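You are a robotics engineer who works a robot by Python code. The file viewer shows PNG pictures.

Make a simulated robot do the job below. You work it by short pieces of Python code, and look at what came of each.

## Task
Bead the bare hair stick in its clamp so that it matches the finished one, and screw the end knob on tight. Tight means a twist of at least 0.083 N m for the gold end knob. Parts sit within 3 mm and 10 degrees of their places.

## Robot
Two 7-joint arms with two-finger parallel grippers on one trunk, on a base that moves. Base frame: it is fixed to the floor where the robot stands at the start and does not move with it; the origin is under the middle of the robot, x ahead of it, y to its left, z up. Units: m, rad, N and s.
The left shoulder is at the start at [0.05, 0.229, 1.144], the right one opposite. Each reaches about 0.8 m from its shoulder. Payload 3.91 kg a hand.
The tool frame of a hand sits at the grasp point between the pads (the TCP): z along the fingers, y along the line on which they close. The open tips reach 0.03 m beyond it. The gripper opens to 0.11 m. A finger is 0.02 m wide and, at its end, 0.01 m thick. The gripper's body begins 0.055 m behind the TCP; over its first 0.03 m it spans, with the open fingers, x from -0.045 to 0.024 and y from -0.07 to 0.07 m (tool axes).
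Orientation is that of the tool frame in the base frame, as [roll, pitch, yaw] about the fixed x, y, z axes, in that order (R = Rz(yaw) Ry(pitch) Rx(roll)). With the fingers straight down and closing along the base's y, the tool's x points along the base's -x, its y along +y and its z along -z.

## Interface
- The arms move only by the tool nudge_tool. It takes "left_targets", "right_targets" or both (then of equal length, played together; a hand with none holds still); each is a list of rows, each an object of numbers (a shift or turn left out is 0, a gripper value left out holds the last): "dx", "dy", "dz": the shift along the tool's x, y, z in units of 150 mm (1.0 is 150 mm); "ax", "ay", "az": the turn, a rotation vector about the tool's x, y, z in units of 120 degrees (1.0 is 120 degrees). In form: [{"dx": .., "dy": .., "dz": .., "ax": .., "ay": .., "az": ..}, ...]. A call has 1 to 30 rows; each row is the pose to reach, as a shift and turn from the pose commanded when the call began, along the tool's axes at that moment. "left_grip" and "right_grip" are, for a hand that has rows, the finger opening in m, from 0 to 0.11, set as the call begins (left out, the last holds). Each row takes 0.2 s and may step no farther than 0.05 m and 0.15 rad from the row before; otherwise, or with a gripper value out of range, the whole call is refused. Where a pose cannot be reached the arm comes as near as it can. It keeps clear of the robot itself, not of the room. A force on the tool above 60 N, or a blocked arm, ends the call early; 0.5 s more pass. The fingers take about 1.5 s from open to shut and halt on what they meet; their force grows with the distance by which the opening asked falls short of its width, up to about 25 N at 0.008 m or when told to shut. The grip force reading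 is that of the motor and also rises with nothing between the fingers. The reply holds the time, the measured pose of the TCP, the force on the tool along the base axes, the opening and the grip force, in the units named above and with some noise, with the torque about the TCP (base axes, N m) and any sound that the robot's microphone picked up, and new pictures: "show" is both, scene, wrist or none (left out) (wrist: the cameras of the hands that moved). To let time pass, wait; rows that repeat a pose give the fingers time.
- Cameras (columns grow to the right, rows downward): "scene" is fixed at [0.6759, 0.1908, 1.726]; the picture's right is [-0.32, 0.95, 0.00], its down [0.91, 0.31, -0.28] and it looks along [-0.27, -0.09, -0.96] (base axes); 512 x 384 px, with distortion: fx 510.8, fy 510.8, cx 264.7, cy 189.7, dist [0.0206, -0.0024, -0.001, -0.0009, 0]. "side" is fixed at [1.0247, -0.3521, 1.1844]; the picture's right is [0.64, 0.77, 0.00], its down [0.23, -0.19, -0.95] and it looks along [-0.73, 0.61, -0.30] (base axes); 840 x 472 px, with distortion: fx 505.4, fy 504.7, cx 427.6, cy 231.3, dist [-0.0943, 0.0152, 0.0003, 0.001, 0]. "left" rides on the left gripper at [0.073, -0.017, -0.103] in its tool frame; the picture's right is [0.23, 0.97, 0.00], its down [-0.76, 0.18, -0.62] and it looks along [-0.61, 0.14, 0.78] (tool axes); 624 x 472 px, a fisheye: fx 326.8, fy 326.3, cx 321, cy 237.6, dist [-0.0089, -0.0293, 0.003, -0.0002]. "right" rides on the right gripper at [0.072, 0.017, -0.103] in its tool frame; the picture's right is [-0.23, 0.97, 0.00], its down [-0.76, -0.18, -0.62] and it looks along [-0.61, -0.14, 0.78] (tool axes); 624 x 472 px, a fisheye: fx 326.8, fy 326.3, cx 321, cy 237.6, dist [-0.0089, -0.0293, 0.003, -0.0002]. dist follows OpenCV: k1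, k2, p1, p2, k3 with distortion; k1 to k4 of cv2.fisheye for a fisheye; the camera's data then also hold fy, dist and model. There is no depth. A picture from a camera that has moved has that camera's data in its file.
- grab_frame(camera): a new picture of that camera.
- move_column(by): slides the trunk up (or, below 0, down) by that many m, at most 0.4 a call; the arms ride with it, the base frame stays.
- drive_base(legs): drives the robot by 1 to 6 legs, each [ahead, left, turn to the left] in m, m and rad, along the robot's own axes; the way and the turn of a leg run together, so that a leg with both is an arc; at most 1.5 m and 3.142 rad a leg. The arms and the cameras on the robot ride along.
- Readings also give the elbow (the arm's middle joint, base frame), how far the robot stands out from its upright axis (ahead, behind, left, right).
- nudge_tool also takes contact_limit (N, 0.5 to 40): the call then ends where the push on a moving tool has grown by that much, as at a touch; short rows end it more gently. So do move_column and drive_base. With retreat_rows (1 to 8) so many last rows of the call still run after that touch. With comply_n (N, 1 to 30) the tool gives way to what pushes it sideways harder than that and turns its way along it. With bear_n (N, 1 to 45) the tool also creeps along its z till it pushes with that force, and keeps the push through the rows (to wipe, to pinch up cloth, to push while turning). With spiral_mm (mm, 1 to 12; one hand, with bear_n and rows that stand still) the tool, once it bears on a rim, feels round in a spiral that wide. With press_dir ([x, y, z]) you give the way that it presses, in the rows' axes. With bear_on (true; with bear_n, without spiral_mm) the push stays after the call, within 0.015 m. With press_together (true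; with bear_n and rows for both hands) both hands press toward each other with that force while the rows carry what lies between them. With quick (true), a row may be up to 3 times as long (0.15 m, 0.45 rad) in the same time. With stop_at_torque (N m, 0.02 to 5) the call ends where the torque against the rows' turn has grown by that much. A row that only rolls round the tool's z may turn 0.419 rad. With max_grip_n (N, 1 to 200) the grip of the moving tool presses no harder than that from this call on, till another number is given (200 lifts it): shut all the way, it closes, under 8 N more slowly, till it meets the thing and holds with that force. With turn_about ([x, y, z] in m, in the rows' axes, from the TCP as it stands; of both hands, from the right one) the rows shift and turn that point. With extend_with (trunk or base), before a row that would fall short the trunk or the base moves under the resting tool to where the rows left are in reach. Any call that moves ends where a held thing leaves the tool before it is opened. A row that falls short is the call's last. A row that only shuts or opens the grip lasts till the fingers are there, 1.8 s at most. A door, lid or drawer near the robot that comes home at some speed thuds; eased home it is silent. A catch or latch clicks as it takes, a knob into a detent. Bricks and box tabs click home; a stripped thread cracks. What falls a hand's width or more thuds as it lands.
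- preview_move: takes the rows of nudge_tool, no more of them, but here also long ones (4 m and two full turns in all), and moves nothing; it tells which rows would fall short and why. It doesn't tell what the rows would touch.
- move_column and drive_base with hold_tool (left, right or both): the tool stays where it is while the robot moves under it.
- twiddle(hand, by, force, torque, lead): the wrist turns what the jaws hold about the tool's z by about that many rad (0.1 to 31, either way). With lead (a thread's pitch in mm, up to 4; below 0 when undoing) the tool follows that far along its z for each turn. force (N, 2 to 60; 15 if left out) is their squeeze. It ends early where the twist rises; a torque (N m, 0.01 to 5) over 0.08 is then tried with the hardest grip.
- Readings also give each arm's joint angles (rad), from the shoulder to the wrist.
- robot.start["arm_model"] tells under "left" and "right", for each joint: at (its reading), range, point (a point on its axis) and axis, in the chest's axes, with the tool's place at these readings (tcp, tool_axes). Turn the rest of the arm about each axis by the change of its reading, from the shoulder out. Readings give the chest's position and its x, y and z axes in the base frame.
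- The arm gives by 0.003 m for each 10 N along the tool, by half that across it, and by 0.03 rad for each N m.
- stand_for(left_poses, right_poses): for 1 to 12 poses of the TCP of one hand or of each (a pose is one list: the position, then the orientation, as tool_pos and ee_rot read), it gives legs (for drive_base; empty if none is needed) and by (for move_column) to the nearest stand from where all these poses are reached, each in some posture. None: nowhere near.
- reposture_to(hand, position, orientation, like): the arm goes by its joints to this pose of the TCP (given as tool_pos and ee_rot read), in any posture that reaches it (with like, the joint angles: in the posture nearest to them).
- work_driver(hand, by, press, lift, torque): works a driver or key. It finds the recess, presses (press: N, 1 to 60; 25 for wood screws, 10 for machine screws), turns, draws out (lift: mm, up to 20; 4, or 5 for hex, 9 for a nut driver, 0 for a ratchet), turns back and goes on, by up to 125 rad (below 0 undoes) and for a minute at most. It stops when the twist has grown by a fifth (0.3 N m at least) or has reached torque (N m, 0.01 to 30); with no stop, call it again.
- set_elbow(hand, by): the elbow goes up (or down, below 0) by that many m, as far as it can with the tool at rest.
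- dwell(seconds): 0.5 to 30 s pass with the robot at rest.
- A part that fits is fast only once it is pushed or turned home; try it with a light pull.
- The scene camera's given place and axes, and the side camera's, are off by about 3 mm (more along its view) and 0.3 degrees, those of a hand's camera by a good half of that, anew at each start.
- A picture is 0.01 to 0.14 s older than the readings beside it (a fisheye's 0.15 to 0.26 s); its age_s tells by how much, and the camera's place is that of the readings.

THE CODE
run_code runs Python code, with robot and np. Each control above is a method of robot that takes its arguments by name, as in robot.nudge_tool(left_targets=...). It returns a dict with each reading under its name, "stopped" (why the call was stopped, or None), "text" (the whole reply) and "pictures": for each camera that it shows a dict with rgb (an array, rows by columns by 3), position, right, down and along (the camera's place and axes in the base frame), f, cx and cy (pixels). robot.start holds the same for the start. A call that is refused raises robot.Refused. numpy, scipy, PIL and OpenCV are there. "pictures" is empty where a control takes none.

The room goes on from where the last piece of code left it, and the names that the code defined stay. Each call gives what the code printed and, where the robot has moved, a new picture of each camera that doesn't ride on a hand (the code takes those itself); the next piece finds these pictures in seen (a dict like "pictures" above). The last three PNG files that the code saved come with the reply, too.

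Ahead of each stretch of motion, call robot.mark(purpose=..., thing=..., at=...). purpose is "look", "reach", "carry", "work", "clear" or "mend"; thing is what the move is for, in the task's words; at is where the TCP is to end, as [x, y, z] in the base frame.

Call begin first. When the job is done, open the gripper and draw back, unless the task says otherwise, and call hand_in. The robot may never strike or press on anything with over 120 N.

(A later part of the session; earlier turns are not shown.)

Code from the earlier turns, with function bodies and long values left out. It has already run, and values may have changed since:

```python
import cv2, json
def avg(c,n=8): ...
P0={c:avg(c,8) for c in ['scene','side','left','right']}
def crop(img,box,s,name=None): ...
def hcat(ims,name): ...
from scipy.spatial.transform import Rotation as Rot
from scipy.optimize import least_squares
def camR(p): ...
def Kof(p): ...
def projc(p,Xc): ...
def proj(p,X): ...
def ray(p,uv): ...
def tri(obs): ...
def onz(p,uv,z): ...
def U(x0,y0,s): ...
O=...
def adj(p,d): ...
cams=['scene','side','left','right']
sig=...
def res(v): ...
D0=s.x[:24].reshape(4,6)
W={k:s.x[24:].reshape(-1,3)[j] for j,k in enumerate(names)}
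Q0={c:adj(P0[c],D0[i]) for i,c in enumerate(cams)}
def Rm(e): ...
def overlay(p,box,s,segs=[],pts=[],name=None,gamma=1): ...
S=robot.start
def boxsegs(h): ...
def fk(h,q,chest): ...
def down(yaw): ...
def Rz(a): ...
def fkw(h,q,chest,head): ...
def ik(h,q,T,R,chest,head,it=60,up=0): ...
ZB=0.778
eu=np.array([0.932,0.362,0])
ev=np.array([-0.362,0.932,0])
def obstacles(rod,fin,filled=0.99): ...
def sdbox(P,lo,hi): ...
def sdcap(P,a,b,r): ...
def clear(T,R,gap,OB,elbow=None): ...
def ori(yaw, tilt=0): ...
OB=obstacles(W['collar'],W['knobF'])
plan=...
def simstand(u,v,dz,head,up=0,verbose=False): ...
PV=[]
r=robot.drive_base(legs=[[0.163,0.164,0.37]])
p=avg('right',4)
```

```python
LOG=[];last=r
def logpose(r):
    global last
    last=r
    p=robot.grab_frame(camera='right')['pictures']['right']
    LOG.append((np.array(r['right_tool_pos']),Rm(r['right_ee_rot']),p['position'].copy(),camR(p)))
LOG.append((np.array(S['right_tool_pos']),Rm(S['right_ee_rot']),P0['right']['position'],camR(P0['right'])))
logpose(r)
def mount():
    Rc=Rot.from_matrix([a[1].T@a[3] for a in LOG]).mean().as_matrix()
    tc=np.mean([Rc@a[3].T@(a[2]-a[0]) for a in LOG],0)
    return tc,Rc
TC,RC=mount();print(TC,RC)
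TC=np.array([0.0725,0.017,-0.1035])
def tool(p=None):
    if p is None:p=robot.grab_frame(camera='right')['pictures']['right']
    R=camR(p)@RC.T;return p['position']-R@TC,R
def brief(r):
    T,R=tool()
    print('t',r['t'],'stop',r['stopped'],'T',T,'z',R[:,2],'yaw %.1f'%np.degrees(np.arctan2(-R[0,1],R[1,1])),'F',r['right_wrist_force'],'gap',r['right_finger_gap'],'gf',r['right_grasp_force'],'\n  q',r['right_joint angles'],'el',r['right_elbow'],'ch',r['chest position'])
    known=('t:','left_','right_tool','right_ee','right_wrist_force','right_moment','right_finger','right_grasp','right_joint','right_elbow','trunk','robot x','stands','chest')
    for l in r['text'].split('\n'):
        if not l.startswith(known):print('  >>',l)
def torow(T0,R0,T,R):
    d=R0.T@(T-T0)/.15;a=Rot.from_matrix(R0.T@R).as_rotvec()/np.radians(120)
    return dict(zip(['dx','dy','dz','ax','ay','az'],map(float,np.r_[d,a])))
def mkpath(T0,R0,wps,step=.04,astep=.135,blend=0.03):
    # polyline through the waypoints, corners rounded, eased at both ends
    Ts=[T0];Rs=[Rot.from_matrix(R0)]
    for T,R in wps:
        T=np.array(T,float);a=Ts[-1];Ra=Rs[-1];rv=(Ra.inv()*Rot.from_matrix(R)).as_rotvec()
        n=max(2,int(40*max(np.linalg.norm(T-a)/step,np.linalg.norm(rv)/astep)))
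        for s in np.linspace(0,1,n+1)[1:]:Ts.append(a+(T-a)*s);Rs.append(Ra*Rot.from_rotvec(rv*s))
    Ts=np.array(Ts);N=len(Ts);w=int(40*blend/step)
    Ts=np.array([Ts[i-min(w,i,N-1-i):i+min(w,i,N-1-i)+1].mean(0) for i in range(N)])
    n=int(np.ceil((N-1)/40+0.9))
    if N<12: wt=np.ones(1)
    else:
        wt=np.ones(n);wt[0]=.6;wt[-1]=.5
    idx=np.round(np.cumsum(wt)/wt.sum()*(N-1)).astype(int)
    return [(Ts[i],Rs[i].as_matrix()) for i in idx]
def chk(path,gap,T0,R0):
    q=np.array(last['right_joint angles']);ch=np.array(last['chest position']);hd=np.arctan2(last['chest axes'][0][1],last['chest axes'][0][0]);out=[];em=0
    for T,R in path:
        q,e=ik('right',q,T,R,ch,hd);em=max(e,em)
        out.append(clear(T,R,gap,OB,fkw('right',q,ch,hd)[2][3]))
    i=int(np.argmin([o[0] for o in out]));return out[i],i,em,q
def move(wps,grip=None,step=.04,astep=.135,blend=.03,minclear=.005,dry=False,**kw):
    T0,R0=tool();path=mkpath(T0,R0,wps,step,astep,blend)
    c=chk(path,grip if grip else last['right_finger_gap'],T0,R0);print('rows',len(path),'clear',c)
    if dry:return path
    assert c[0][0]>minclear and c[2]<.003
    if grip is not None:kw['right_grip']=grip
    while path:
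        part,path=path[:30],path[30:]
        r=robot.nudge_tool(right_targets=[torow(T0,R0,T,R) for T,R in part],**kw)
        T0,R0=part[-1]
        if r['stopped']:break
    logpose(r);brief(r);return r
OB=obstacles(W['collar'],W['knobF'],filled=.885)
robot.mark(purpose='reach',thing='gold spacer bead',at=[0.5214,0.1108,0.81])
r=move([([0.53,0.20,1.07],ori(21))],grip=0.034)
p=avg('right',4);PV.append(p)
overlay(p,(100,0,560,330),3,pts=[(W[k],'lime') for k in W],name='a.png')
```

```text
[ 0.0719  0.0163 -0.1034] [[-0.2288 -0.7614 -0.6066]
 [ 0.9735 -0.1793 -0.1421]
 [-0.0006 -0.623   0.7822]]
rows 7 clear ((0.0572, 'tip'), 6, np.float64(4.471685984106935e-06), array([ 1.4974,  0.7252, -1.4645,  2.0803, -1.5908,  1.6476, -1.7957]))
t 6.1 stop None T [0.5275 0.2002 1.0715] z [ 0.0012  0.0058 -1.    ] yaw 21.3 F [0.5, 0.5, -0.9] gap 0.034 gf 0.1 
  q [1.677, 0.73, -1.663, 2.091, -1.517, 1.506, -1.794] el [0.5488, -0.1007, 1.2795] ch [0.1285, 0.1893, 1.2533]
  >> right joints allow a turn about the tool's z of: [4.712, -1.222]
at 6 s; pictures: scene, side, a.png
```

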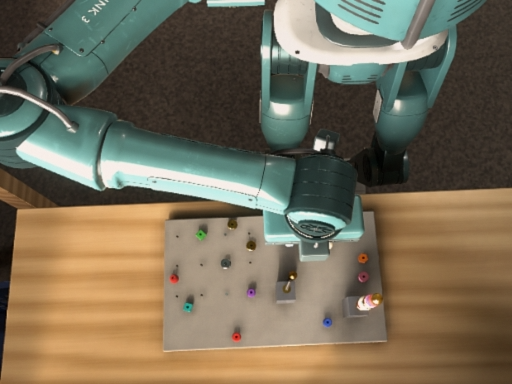

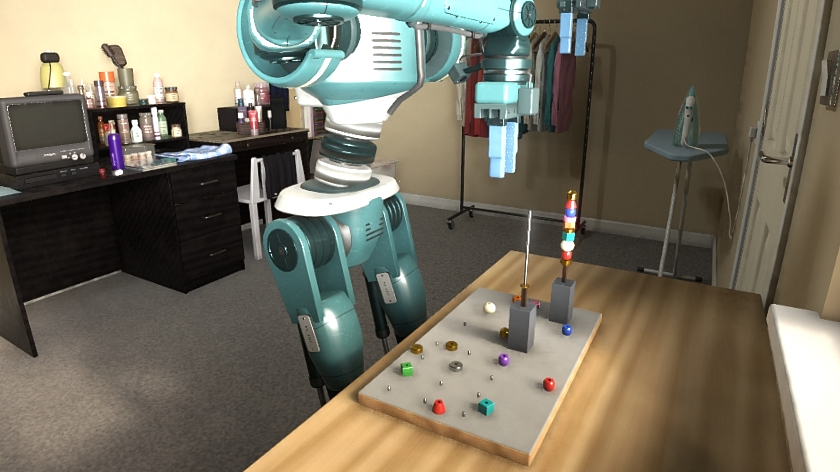

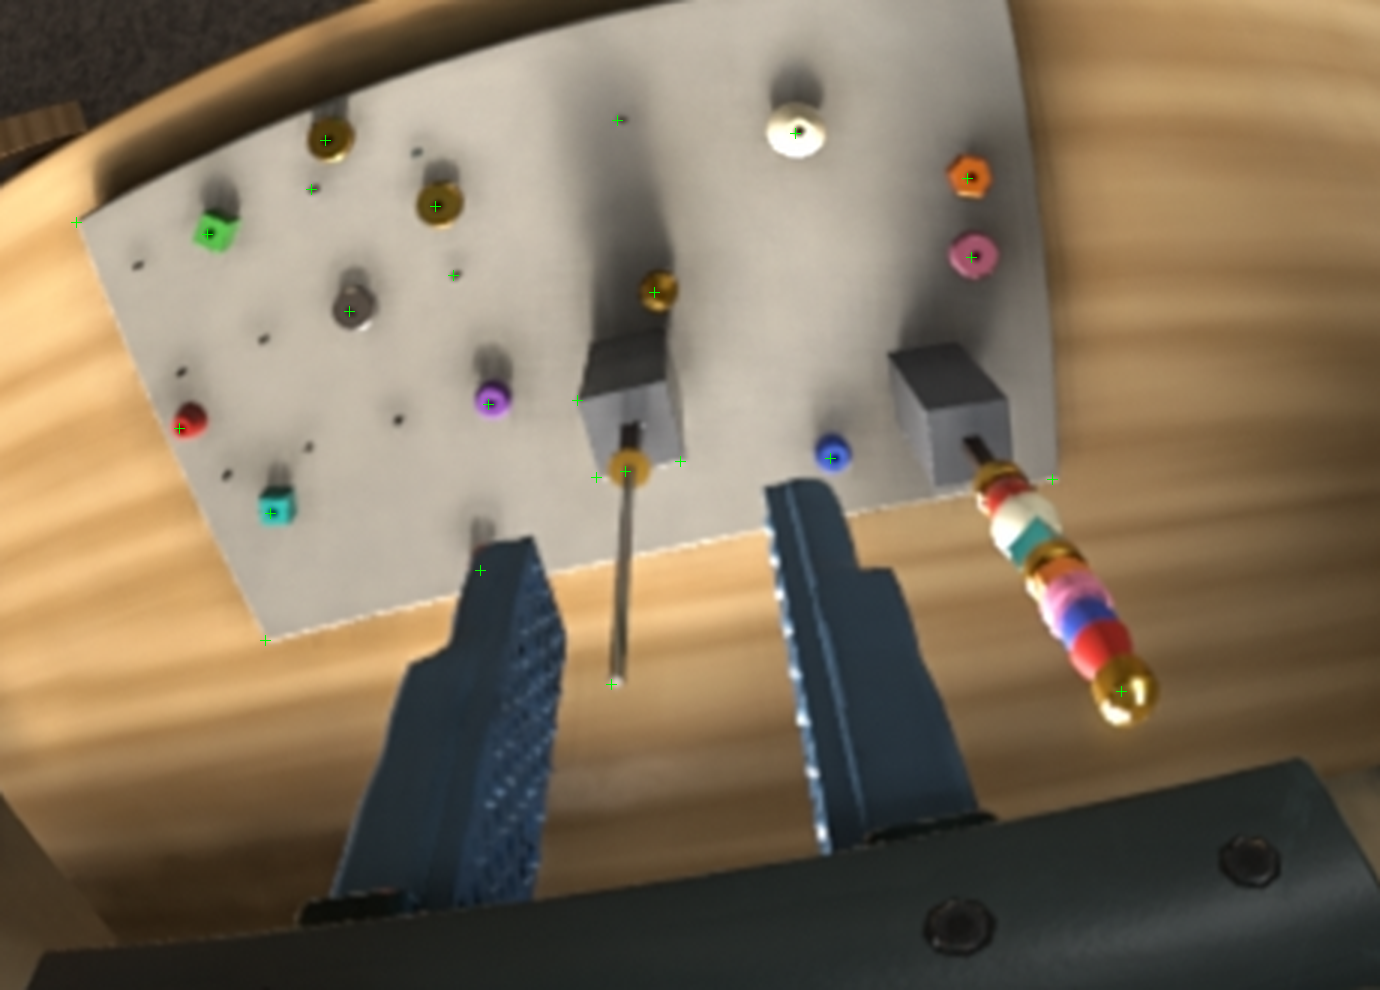

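```python
print(r['right_tool_pos'],r['right_ee_rot'],tool())
TC=np.array([0.0722,0.0168,-0.1033])
r=move([([0.5214,0.1108,0.93],ori(21)),([0.5214,0.1108,0.835],ori(21))])
print(r['right_tool_pos'],r['right_ee_rot'])
p=avg('right',4);PV.append(p);print(tool())
def fingsegs(p,gap):
    T,R=tool(p);g=gap/2
    return [([T+R@v for v in [[.01,s*g,-.02],[.01,s*g,.03],[.01,s*(g+.01),.03],[.01,s*g,.03],[-.01,s*g,.03],[-.01,s*g,-.02]]],'red') for s in (-1,1)]
overlay(p,(100,0,560,330),3,fingsegs(p,.034),pts=[(W[k],'lime') for k in W],name='a.png')
```

```text
[0.527, 0.1997, 1.0705] [3.137, 0.005, -2.772] (array([0.5275, 0.2002, 1.0715]), array([[-0.9315, -0.3637,  0.0012],
       [-0.3637,  0.9315,  0.0058],
       [-0.0032,  0.005 , -1.    ]]))
rows 8 clear ((0.0468, 'box'), 3, np.float64(8.872633963738758e-06), array([ 1.2319,  0.8775, -1.9733,  1.9755, -2.0848,  1.0789, -1.8716]))
t 8.3 stop None T [0.5214 0.1091 0.833 ] z [-0.0035 -0.0017 -1.    ] yaw 20.9 F [0.0, -0.4, 0.0] gap 0.034 gf 0.0 
  q [1.215, 0.883, -1.957, 1.97, -2.086, 1.086, -1.88] el [0.519, -0.15, 1.1737] ch [0.1292, 0.1903, 1.2553]
  >> right joints allow a turn about the tool's z of: [5.76, -1.396]
[0.5207, 0.1088, 0.8346] [-3.14, -0.003, -2.781]
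(array([0.5214, 0.1091, 0.833 ]), array([[-0.9343, -0.3564, -0.0035],
       [-0.3564,  0.9343, -0.0017],
       [ 0.0039, -0.0003, -1.    ]]))
at 8 s; pictures: scene, side, a.png
```

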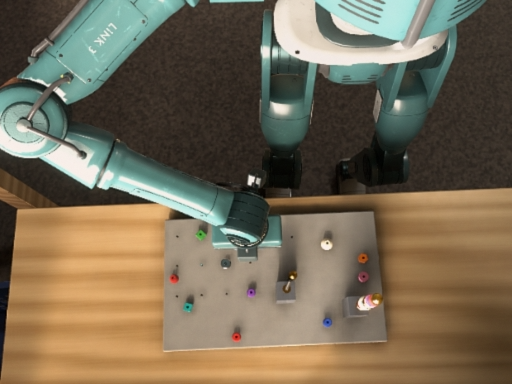

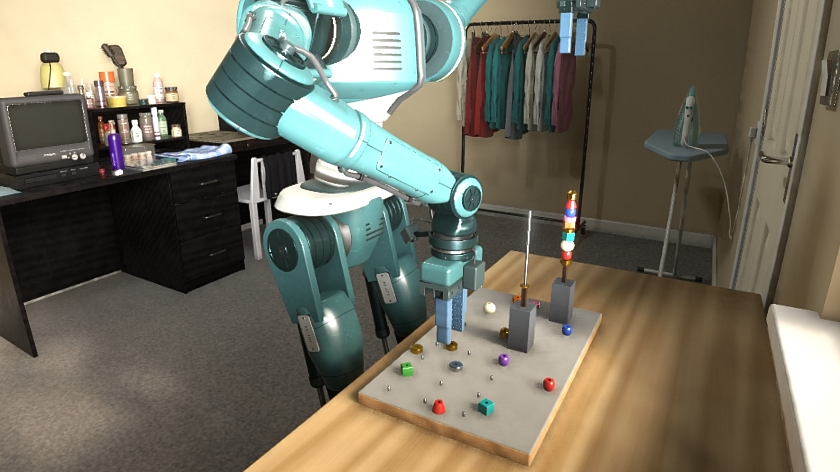

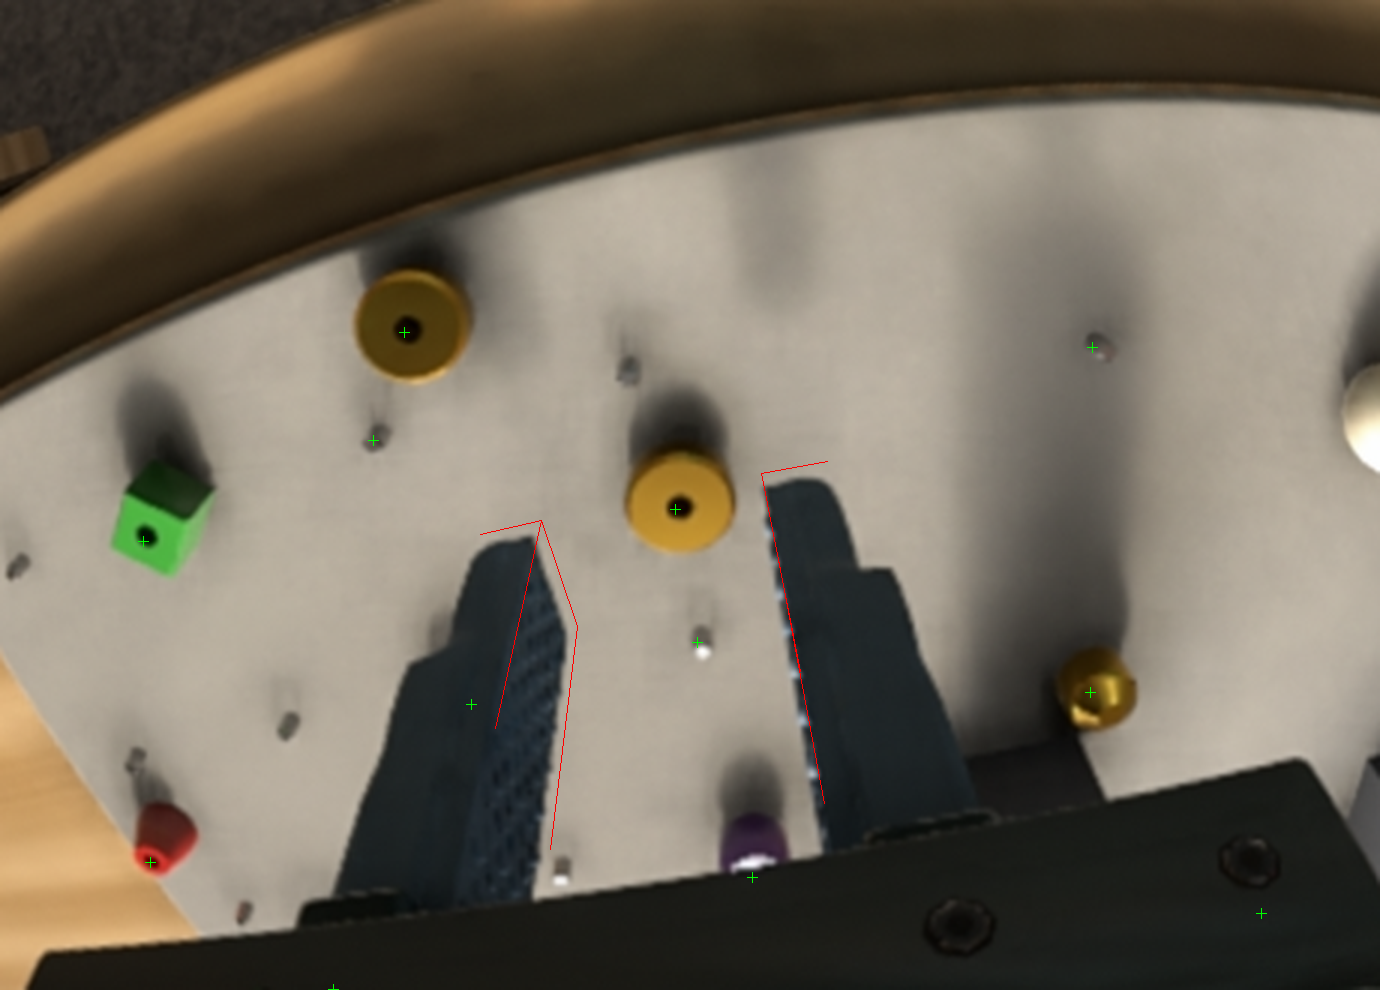

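```python
p=PV[-1]
hcat([overlay(p,(250,165,300,225),12,gamma=.6),overlay(p,(345,145,395,205),12,gamma=.6)],'a.png')
p=PV[1]
hcat([overlay(p,(180,185,230,245),12,gamma=.8),overlay(p,(425,138,475,198),12,gamma=.8)],'b.png')
p=PV[2]
hcat([overlay(p,(285,130,335,240),10,gamma=.8),overlay(p,(415,140,495,250),10,gamma=.8)],'c.png')
```

```text
at 8 s; pictures: a.png, b.png, c.png
```

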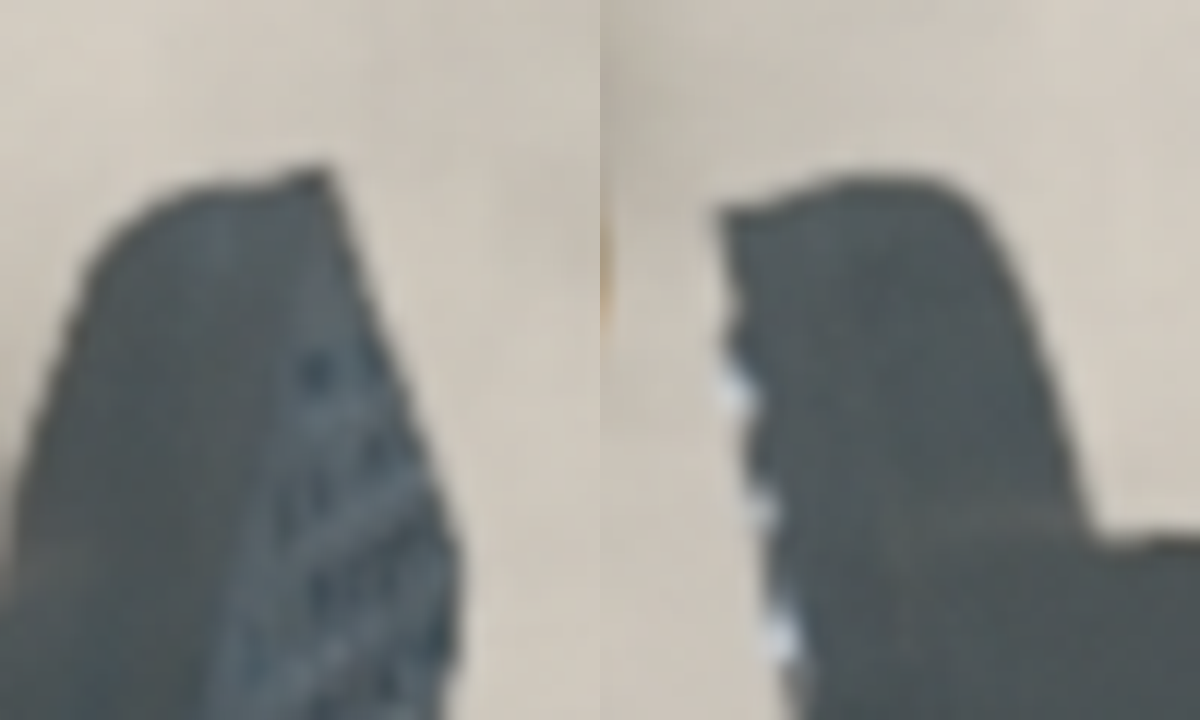

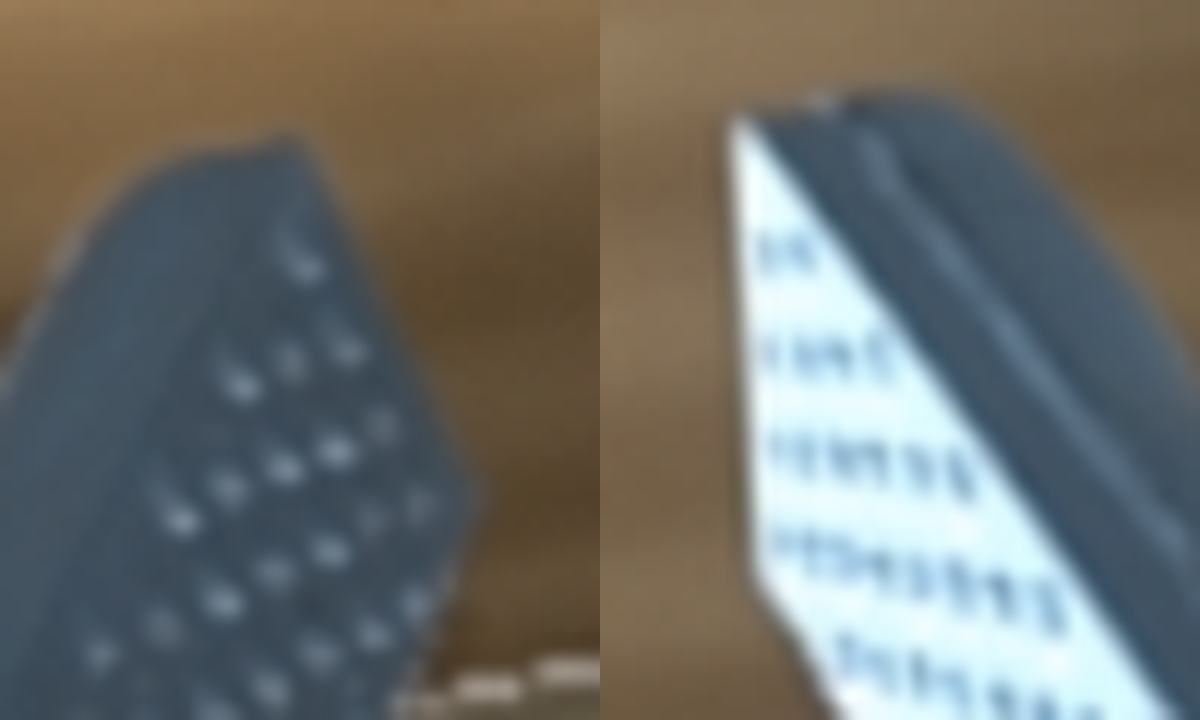

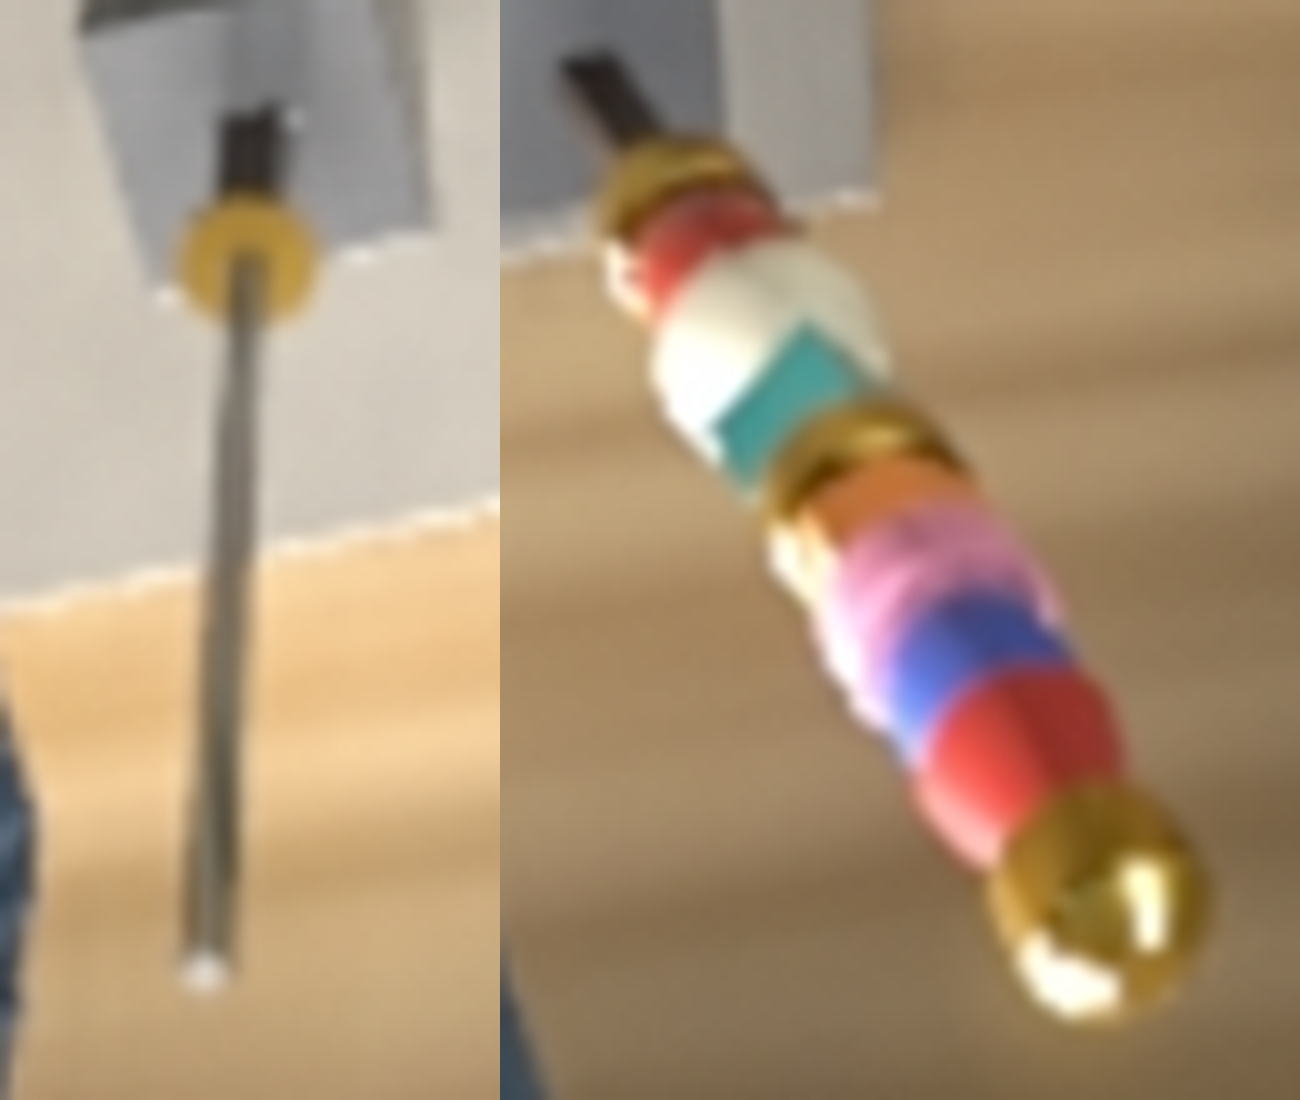

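```python
def hole(p,X,rad=0.0023,search=3,uv=None):
    # centre of the dark hole near the projection of X
    u=proj(p,X)[0] if uv is None else np.array(uv);rp=rad/np.linalg.norm(X-p['position'])*p['f']
    g=p['rgb'].max(2).astype(np.float32);H,Wd=g.shape
    m=int(rp+search+4)
    if not(m<u[0]<Wd-m-1 and m<u[1]<H-m-1):return None
    x0,y0=int(round(u[0]))-m,int(round(u[1]))-m
    G=cv2.resize(g[y0:y0+2*m+1,x0:x0+2*m+1],None,fx=8,fy=8,interpolation=cv2.INTER_CUBIC)
    yy,xx=np.mgrid[:G.shape[0],:G.shape[1]];xx=(xx+.5)/8-.5+x0;yy=(yy+.5)/8-.5+y0
    Gs=cv2.GaussianBlur(G,(0,0),max(1,rp*4))
    i=np.argmin(np.where(np.hypot(xx-u[0],yy-u[1])<search,Gs,999));c=np.array([xx.flat[i],yy.flat[i]])
    for _ in range(4):
        d=np.hypot(xx-c[0],yy-c[1]);bg=np.percentile(G[(d>rp+.8)&(d<rp+1.8)],30);lo=G[d<rp].min()
        w=np.clip(((bg-G)/(bg-lo+1e-6)-.3)/.4,0,1)*(d<rp+1.5)
        if w.sum()==0:return None
        c=np.array([(w*xx).sum(),(w*yy).sum()])/w.sum()
    if lo>0.7*bg:return None
    return c
beads=['goldA','goldB','green','silver','purple','red','teal','cone','white','orange','pink','blue']
views=[('scene',P0['scene']),('side',P0['side']),('left',P0['left']),('right',P0['right'])]+[('right',p) for p in PV]
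obs=[]
for k,o in O.items():
    if k in('knob','knobF','pinK','pin1','pin2'): sg=.5
    else: sg=.3
    for c,uv in o.items(): obs.append((cams.index(c),k,np.array(uv),sg))
vis={5:['goldA','goldB','green','purple','red','teal','white','orange','pink','blue'],6:['goldA','goldB','green','purple','teal','white','orange','pink','blue'],7:['goldA','goldB','green','cone']}
for i,ks in vis.items():
    for k in ks:
        c=hole(adj(views[i][1],D0[3]),W[k],search=2)
        if c is not None: obs.append((i,k,c,.2))
        else: print('none',i,k)
u_=U(285,130,10)
obs+=[(6,'tip',np.array(u_(205,972)),.3),(6,'collar',np.array(u_(249,266)),.3)]
a_=U(250,165,12);b_=U(345-50,145,12);c_=U(180,185,12);d_=U(425-50,138,12)
FC=[(.034,1,-1,a_(331,157)),(.034,-1,-1,a_(467,548)),(.034,1,1,b_(714,207)),(.1102,1,-1,c_(304,130)),(.1102,-1,-1,c_(487,490)),(.1102,1,1,d_(731,112)),(.1102,-1,1,d_(757,580))]
def BA(verbose=True):
    global W,D0,FP
    names=list(dict.fromkeys(o[1] for o in obs));nv=len(views)
    pt=dict(P0['right']);pt['position']=TC;pt['right'],pt['down'],pt['along']=RC.T
    grp={}
    for o in obs:grp.setdefault(o[0],[]).append(o)
    def res(v):
        D=v[:24].reshape(4,6);F=v[24:27];E=v[27:27+6*nv].reshape(nv,6);X=v[27+6*nv:].reshape(-1,3);r=[]
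        for i,os_ in grp.items():
            c,p=views[i];q=adj(p,D[cams.index(c)]+E[i])
            r+=list(((proj(q,X[[names.index(o[1]) for o in os_]])-[o[2] for o in os_])/np.array([o[3] for o in os_])[:,None]).ravel())
        q=adj(pt,D[3])
        for g,sx,sy,uv in FC: r+=list((proj(q,[sx*(.0095+F[0]),sy*(g/2+.0005+F[1]),.0295+F[2]])[0]-uv)/.4)
        r+=list(F/.0006)
        for i,c in enumerate(cams): r+=list(D[i]/sig[c])
        r+=list((E/([.0003]*3+[.0005]*3)).ravel())
        zs=[X[names.index(k),2] for k in ['c1','c2','c3','c4']]
        r+=list((zs-np.mean(zs))/0.0002)
        r+=list((X[names.index('tip'),:2]-X[names.index('collar'),:2])/0.0002)
        return np.array(r)
    s=least_squares(res,np.r_[D0.ravel(),np.zeros(3+6*nv),np.ravel([W[k] for k in names])],x_scale=0.001,max_nfev=6)
    D0=s.x[:24].reshape(4,6);FP=s.x[24:27];X=s.x[27+6*nv:].reshape(-1,3)
    for j,k in enumerate(names):W[k]=X[j]
    if verbose:
        print(D0,FP,np.sqrt(np.mean(s.fun**2)));print((s.x[27:27+6*nv].reshape(nv,6)*1000).round(2))
        for k in names:print(k,W[k],end='; ')
BA()
```

```text
none 5 goldA
none 5 goldB
none 5 green
none 5 red
none 5 teal
none 5 white
none 5 blue
[[ 0.0007 -0.0022  0.0009  0.0015  0.0014 -0.0006]
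 [-0.0007 -0.0016  0.005   0.0007 -0.0009 -0.0026]
 [ 0.0013 -0.0009  0.0001  0.0012  0.0016 -0.0009]
 [ 0.0009 -0.0016 -0.0013 -0.0024 -0.0007 -0.0034]] [ 0.0003  0.0004 -0.    ] 1.1053693177595947
[[ 0.02 -0.05  0.01  0.03  0.03 -0.01]
 [-0.02 -0.04  0.03  0.01 -0.02 -0.05]
 [ 0.08 -0.05  0.01  0.07  0.1  -0.06]
 [ 0.33  0.12  0.06 -0.49  0.47  0.15]
 [ 0.   -0.   -0.   -0.    0.   -0.  ]
 [-0.27  0.54 -0.35 -0.53  0.02 -1.13]
 [-0.08 -0.76  0.27  0.89 -0.56  1.03]
 [-0.02  0.13  0.03 -0.03 -0.04  0.01]]
goldA [0.4922 0.065  0.7881]; goldB [0.5188 0.1119 0.7881]; green [0.5306 0.0167 0.7943]; silver [0.565  0.0784 0.7883]; purple [0.599  0.1409 0.7942]; red [0.6807 0.1414 0.7942]; teal [0.6608 0.0419 0.7944]; cone [ 0.6211 -0.0018  0.7933]; white [0.471  0.2438 0.7982]; orange [0.4746 0.3152 0.7894]; pink [0.5071 0.3252 0.7877]; blue [0.6054 0.286  0.7932]; collar [0.5834 0.1982 0.8829]; tip [0.5834 0.1982 0.9979]; c1 [ 0.5245 -0.0589  0.7789]; c2 [0.3806 0.3106 0.7789]; c3 [0.6008 0.396  0.7788]; c4 [0.7443 0.0266 0.7788]; knob [0.546  0.2021 0.787 ]; knobF [0.5678 0.3207 0.9989]; k1 [0.5736 0.179  0.849 ]; k2 [0.6025 0.1888 0.8496]; k3 [0.5921 0.2179 0.8493]; pinK [0.4778 0.1783 0.7825]; pin1 [0.5484 0.1205 0.7828]; pin2 [0.5136 0.0586 0.7828];
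at 8 s; pictures: none, as the robot has not moved
```

```python
def cam(p): return adj(p,D0[3])
def look(n=4):
    p=avg('right',n);q=cam(p);q['T'],q['R']=tool(p);q['raw']=p;return q
OB=obstacles(W['collar'],W['knobF'],filled=.885)
robot.mark(purpose='reach',thing='gold spacer bead',at=[0.5188,0.1119,0.812])
r=move([([0.5188,0.1119,0.812],ori(21))],contact_limit=5)
pb=look()
c=hole(pb,W['goldB']);print(c,proj(pb,W['goldB']),onz(pb,c,W['goldB'][2]), pb['R'].T@(onz(pb,c,W['goldB'][2])-pb['T']))
ps=adj(avg('side',4),D0[1])
hcat([overlay(pb,(270,150,400,260),6,pts=[(W['goldB'],'lime')]),overlay(ps,(420,305,485,370),10)],'a.png')
```

```text
rows 2 clear ((0.0443, 'box'), 1, np.float64(3.2328751119387346e-07), array([ 1.1674,  0.8485, -1.9711,  1.9185, -2.1303,  1.043 , -1.8655]))
t 9.6 stop None T [0.5203 0.1115 0.8119] z [ 0.0052 -0.0019 -1.    ] yaw 20.9 F [-0.4, -0.8, 0.4] gap 0.034 gf 0.0 
  q [1.169, 0.852, -1.967, 1.923, -2.131, 1.049, -1.862] el [0.5186, -0.1405, 1.1618] ch [0.1293, 0.1904, 1.2553]
  >> right joints allow a turn about the tool's z of: [5.76, -1.396]
[322.3531 192.3579] [[320.9936 190.7412]] [0.5196 0.1126 0.7881] [0.0004 0.0013 0.0238]
at 10 s; pictures: scene, side, a.png
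```

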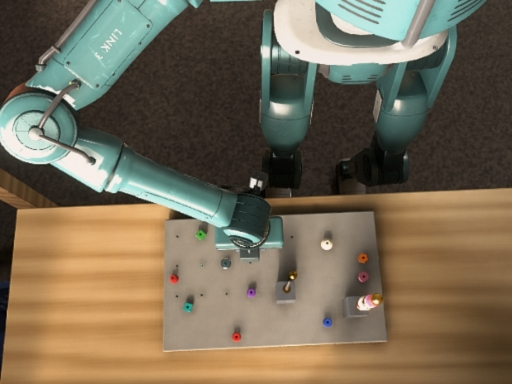

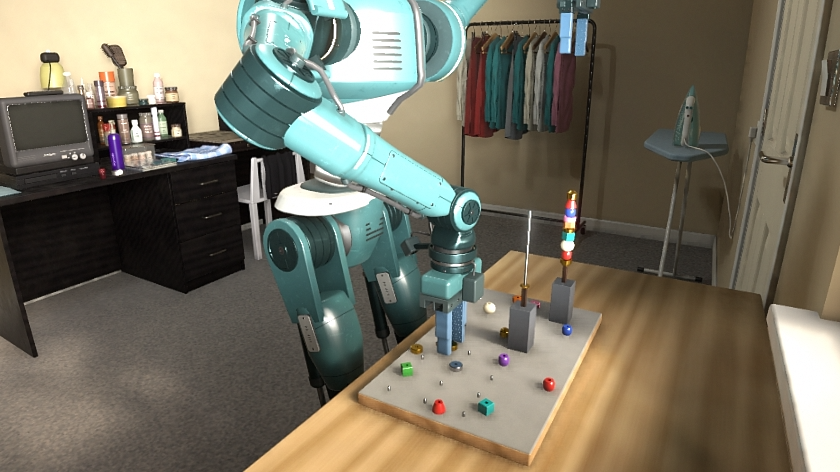

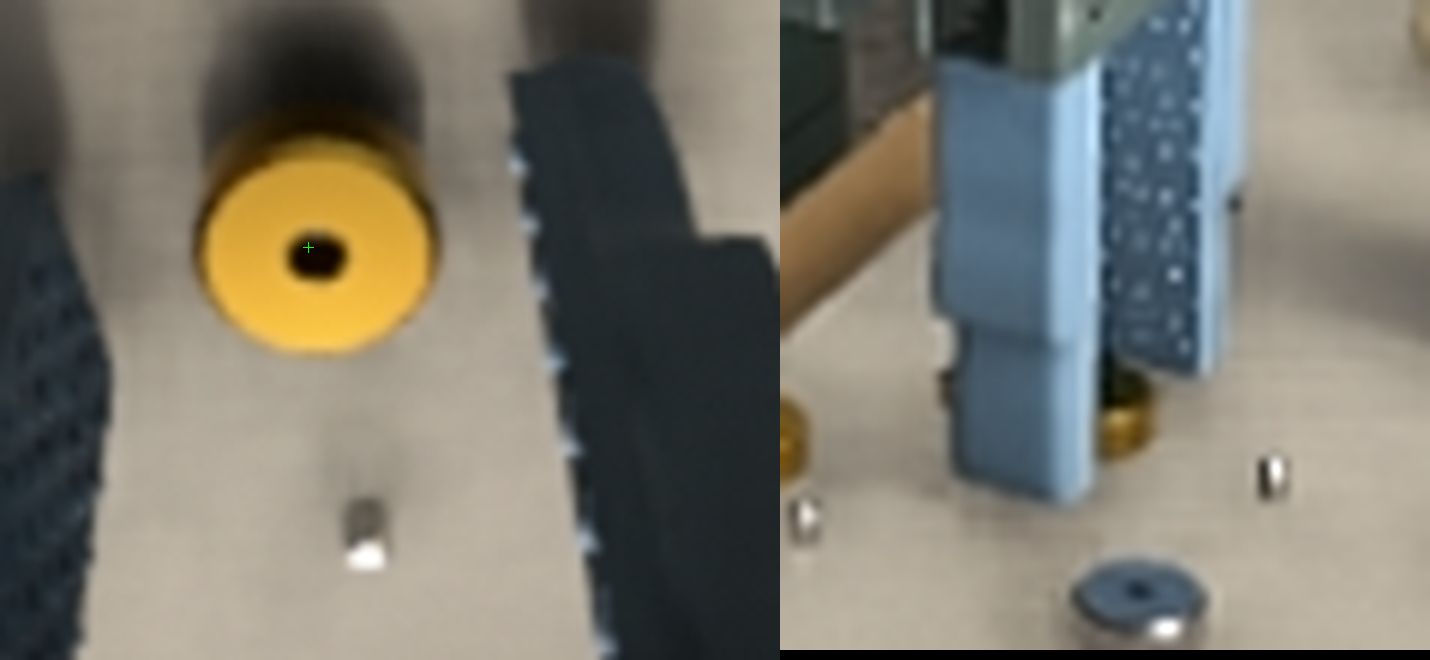

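```python
PV.append(pb['raw'])
def grip(g,**kw):
    r=robot.nudge_tool(right_targets=[{}],right_grip=g,**kw);logpose(r);brief(r);return r
r=grip(0.0,max_grip_n=12)
pg=look();cg=hole(pg,W['goldB'],search=6);print(cg)
assert 0.014<r['right_finger_gap']<0.021
tip=W['tip'].copy()
robot.mark(purpose='carry',thing='gold spacer bead',at=[float(tip[0]),float(tip[1]),0.965])
r=move([([0.5203,0.1115,1.03],ori(21)),([tip[0]-.012,tip[1]-.016,1.055],ori(21)),([tip[0],tip[1],1.052],ori(21))],blend=.02)
pc=look();PV.append(pc['raw']);print(r['right_tool_pos'],hole(pc,pc['T']+pc['R'][:,2]*.024,search=6))
ps=adj(avg('side',4),D0[1])
hcat([overlay(pg,(285,150,365,230),6),overlay(pc,(270,40,370,230),6,pts=[(W['tip'],'lime'),(W['collar'],'lime')]),overlay(ps,(505,160,555,250),10,pts=[(W['tip'],'lime'),(pc['T']+pc['R'][:,2]*.03,'red')])],'a.png')
overlay(pc,(100,0,560,330),3,pts=[(W[k],'lime') for k in W],name='b.png')
```

```text
t 11.0 stop None T [0.52   0.112  0.8116] z [ 0.0057 -0.0023 -1.    ] yaw 20.9 F [0.4, 0.8, 0.3] gap 0.0181 gf 11.6 
  q [1.169, 0.85, -1.967, 1.923, -2.133, 1.051, -1.861] el [0.5186, -0.1405, 1.1618] ch [0.1293, 0.1904, 1.2553]
  >> right_mean force: [-0.13, -0.13, 0.05]
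  >> right joints allow a turn about the tool's z of: [5.76, -1.396]
[319.8335 193.9277]
rows 10 clear ((0.0236, 'tip'), 8, np.float64(2.0085418006293793e-06), array([ 1.6309,  0.7309, -1.6871,  1.9088, -1.5538,  1.484 , -1.9725]))
t 13.6 stop None T [0.584  0.2013 1.0516] z [-0.0014 -0.0024 -1.    ] yaw 20.8 F [0.4, 0.1, -0.8] gap 0.0181 gf 11.9 
  q [1.63, 0.721, -1.674, 1.897, -1.548, 1.497, -1.97] el [0.5531, -0.0965, 1.2629] ch [0.1278, 0.1904, 1.2526]
  >> right joints allow a turn about the tool's z of: [4.887, -0.873]
[0.5845, 0.2016, 1.0534] [319.7678 193.9342]
at 14 s; pictures: scene, side, a.png, b.png
```

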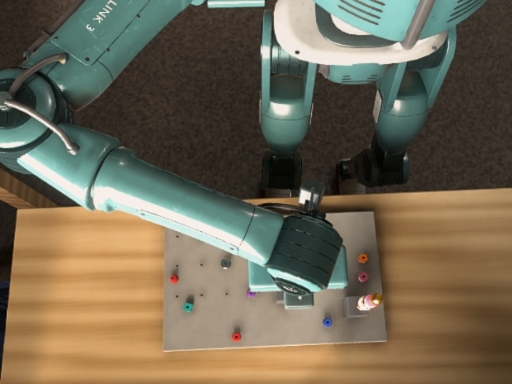

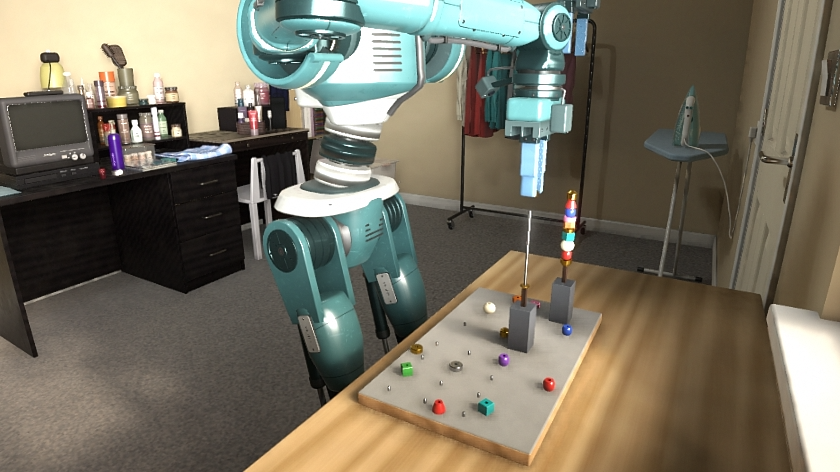

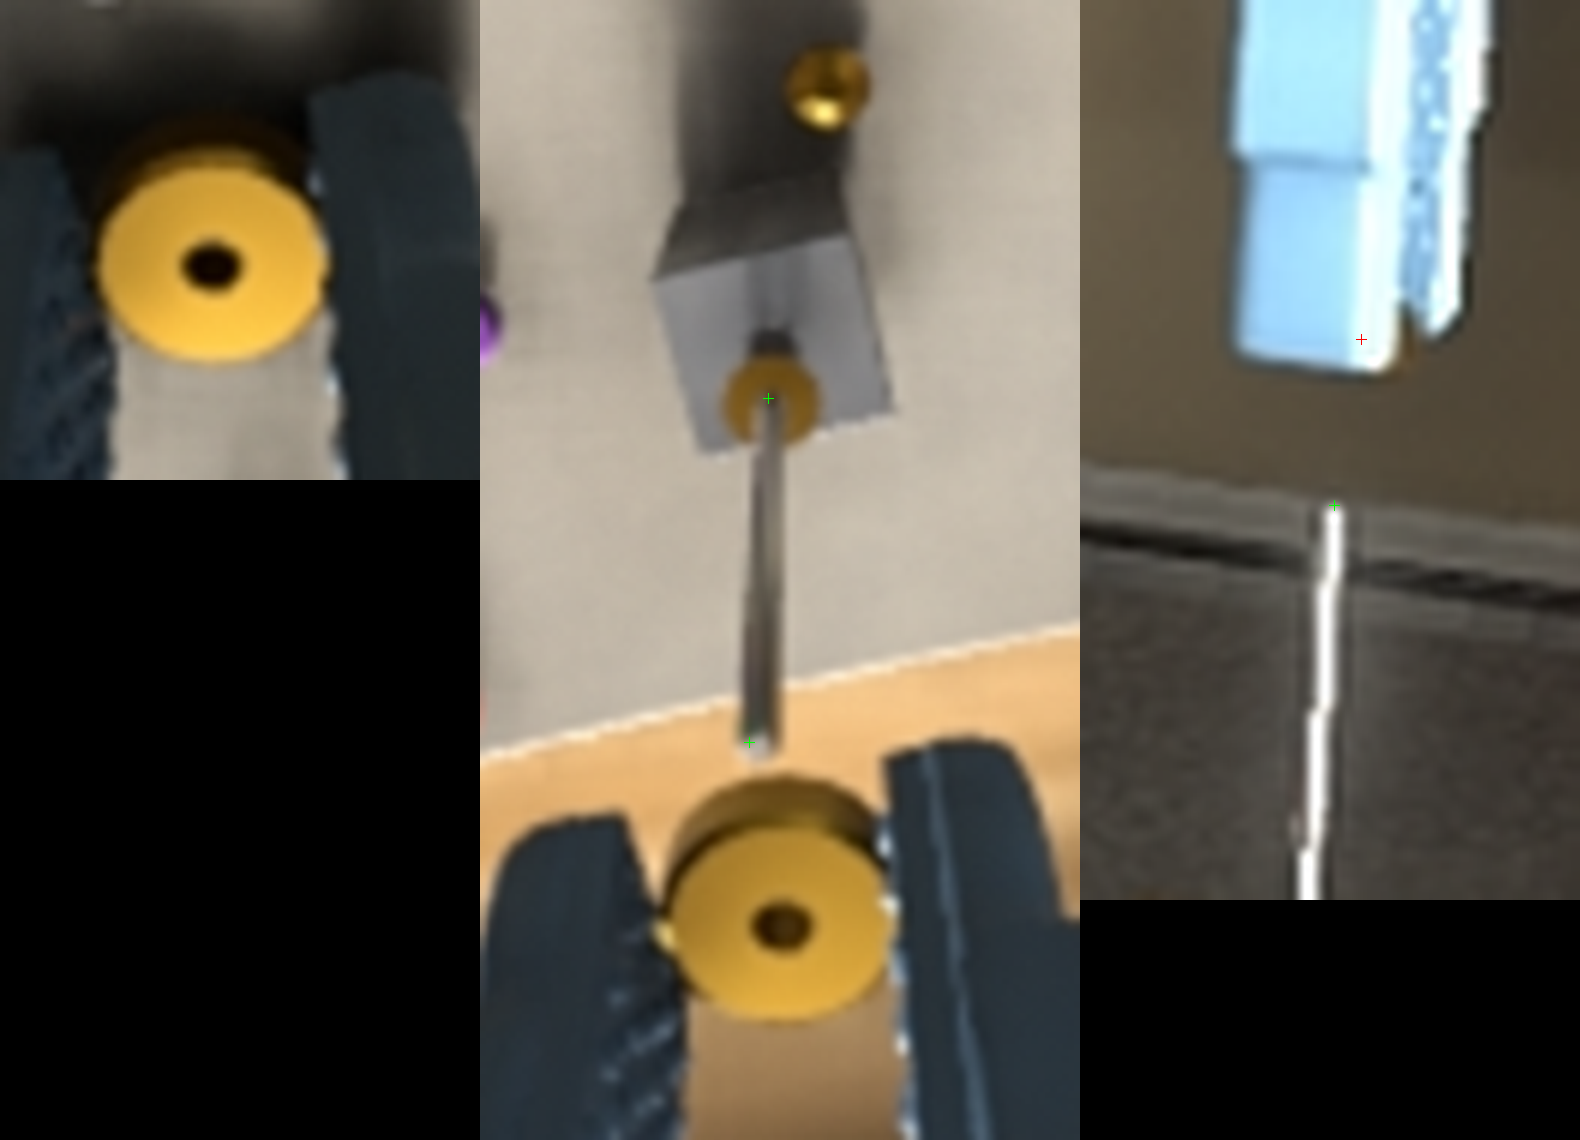

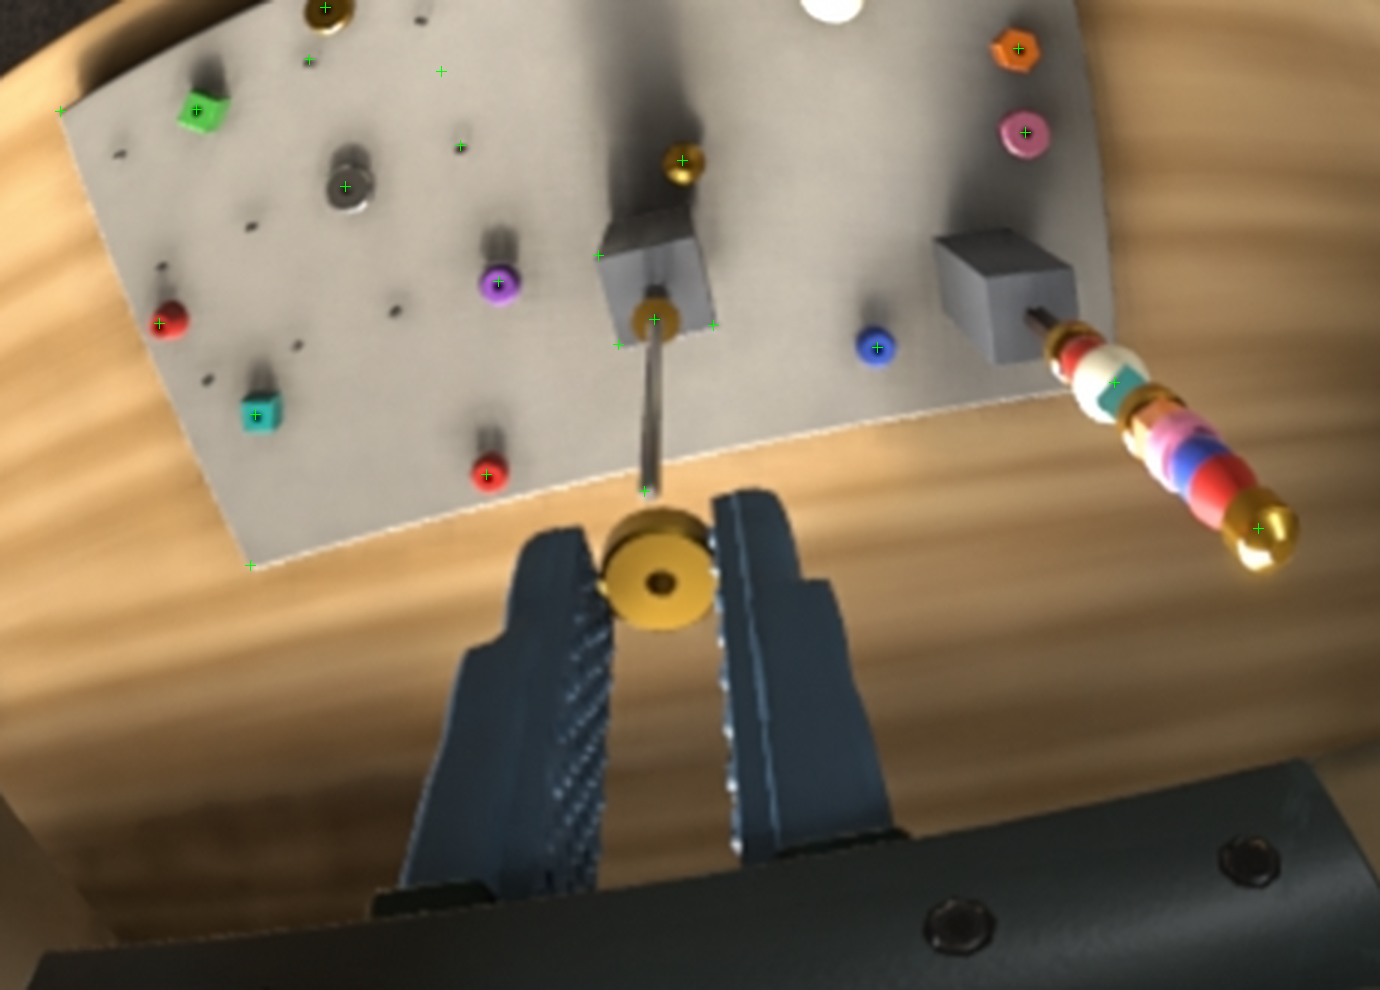

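```python
from scipy.ndimage import map_coordinates
def samp(p,uv):
    return np.stack([map_coordinates(p['rgb'][...,c],[uv[...,1],uv[...,0]],order=3,mode='nearest') for c in range(3)],-1)
def rodline(p,z0,z1,n=8):
    # pixel centres of the rod at heights between z0 and z1
    out=[]
    for z in np.linspace(z0,z1,n):
        X=np.r_[W['tip'][:2],z];d=X-p['position'];s=np.cross(d,[0,0,1.]);s/=np.linalg.norm(s)
        t=np.linspace(-.006,.006,121)
        G=X+t[None,:,None]*s+np.linspace(-.003,.003,7)[:,None,None]*[0,0,1.]
        I=samp(p,proj(p,G.reshape(-1,3)).reshape(7,121,2)).mean(0)
        g=np.gradient(I[:,0]*1.0-0.5*I[:,2])
        best=max(((g[j]-g[i],i,j) for i in range(3,90) for j in range(i+24,min(i+44,118))))
        _,i,j=best
        def pk(i,sg):
            a=np.arange(max(0,i-7),min(121,i+8));w=np.clip(sg*g[a]-.4*sg*g[i],0,None);return (w*t[a]).sum()/w.sum()
        a,b=pk(i,-1),pk(j,1);out.append((z,proj(p,X+s*(a+b)/2)[0],b-a,(a+b)/2))
    return out
for o in rodline(pc,.91,.992):print(o)
for o in rodline(cam(PV[2]),.91,.992):print(o)
overlay(pc,(300,145,335,178),24,pts=[(W['tip'],'lime')],name='a.png')
overlay(pc,(430,90,550,200),9,pts=[(W['knobF'],'lime')],name='b.png')
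overlay(pb,(100,0,560,330),3,pts=[(W[k],'lime') for k in W],name='c.png')
```

```text
(np.float64(0.91), array([317.7179, 115.0817]), np.float64(0.003824565422481558), np.float64(-0.0005646450255103738))
(np.float64(0.9217142857142857), array([317.4923, 119.6188]), np.float64(0.004012347376557839), np.float64(-0.0005560402794496148))
(np.float64(0.9334285714285715), array([317.4367, 124.6014]), np.float64(0.0038822733677695053), np.float64(-0.0006812416016961457))
(np.float64(0.9451428571428572), array([317.404 , 130.0851]), np.float64(0.0037783428214695734), np.float64(-0.000824866215872543))
(np.float64(0.9568571428571429), array([317.2446, 136.1378]), np.float64(0.003782384444021278), np.float64(-0.0008890748393482003))
(np.float64(0.9685714285714285), array([316.6505, 142.8339]), np.float64(0.0039805895818702305), np.float64(-0.0006986034133521894))
(np.float64(0.9802857142857143), array([316.4645, 150.3238]), np.float64(0.003762147519347293), np.float64(-0.0007799316052243185))
(np.float64(0.992), array([316.4205, 158.7252]), np.float64(0.0036456429280944673), np.float64(-0.0009492572898664312))
(np.float64(0.91), array([308.7062, 167.4368]), np.float64(0.0029348640472739674), np.float64(-0.0003148657529321502))
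(np.float64(0.9217142857142857), array([308.0771, 173.382 ]), np.float64(0.003770674527899257), np.float64(-0.00010509064184393863))
(np.float64(0.9334285714285715), array([307.9455, 179.812 ]), np.float64(0.003665425501906978), np.float64(-0.0003487168479727931))
(np.float64(0.9451428571428572), array([307.517 , 186.7245]), np.float64(0.0038586049374283015), np.float64(-0.00035687570803661685))
(np.float64(0.9568571428571429), array([306.8544, 194.1772]), np.float64(0.0036388803225557843), np.float64(-0.00020477874184539487))
(np.float64(0.9685714285714285), array([306.5564, 202.2669]), np.float64(0.003163363431010748), np.float64(-0.00036125093139342986))
(np.float64(0.9802857142857143), array([305.8385, 211.0126]), np.float64(0.003802371664148564), np.float64(-0.00022792594997318738))
(np.float64(0.992), array([305.4977, 220.5376]), np.float64(0.0037862778589133122), np.float64(-0.00039118399261935664))
at 14 s; pictures: a.png, b.png, c.png
```

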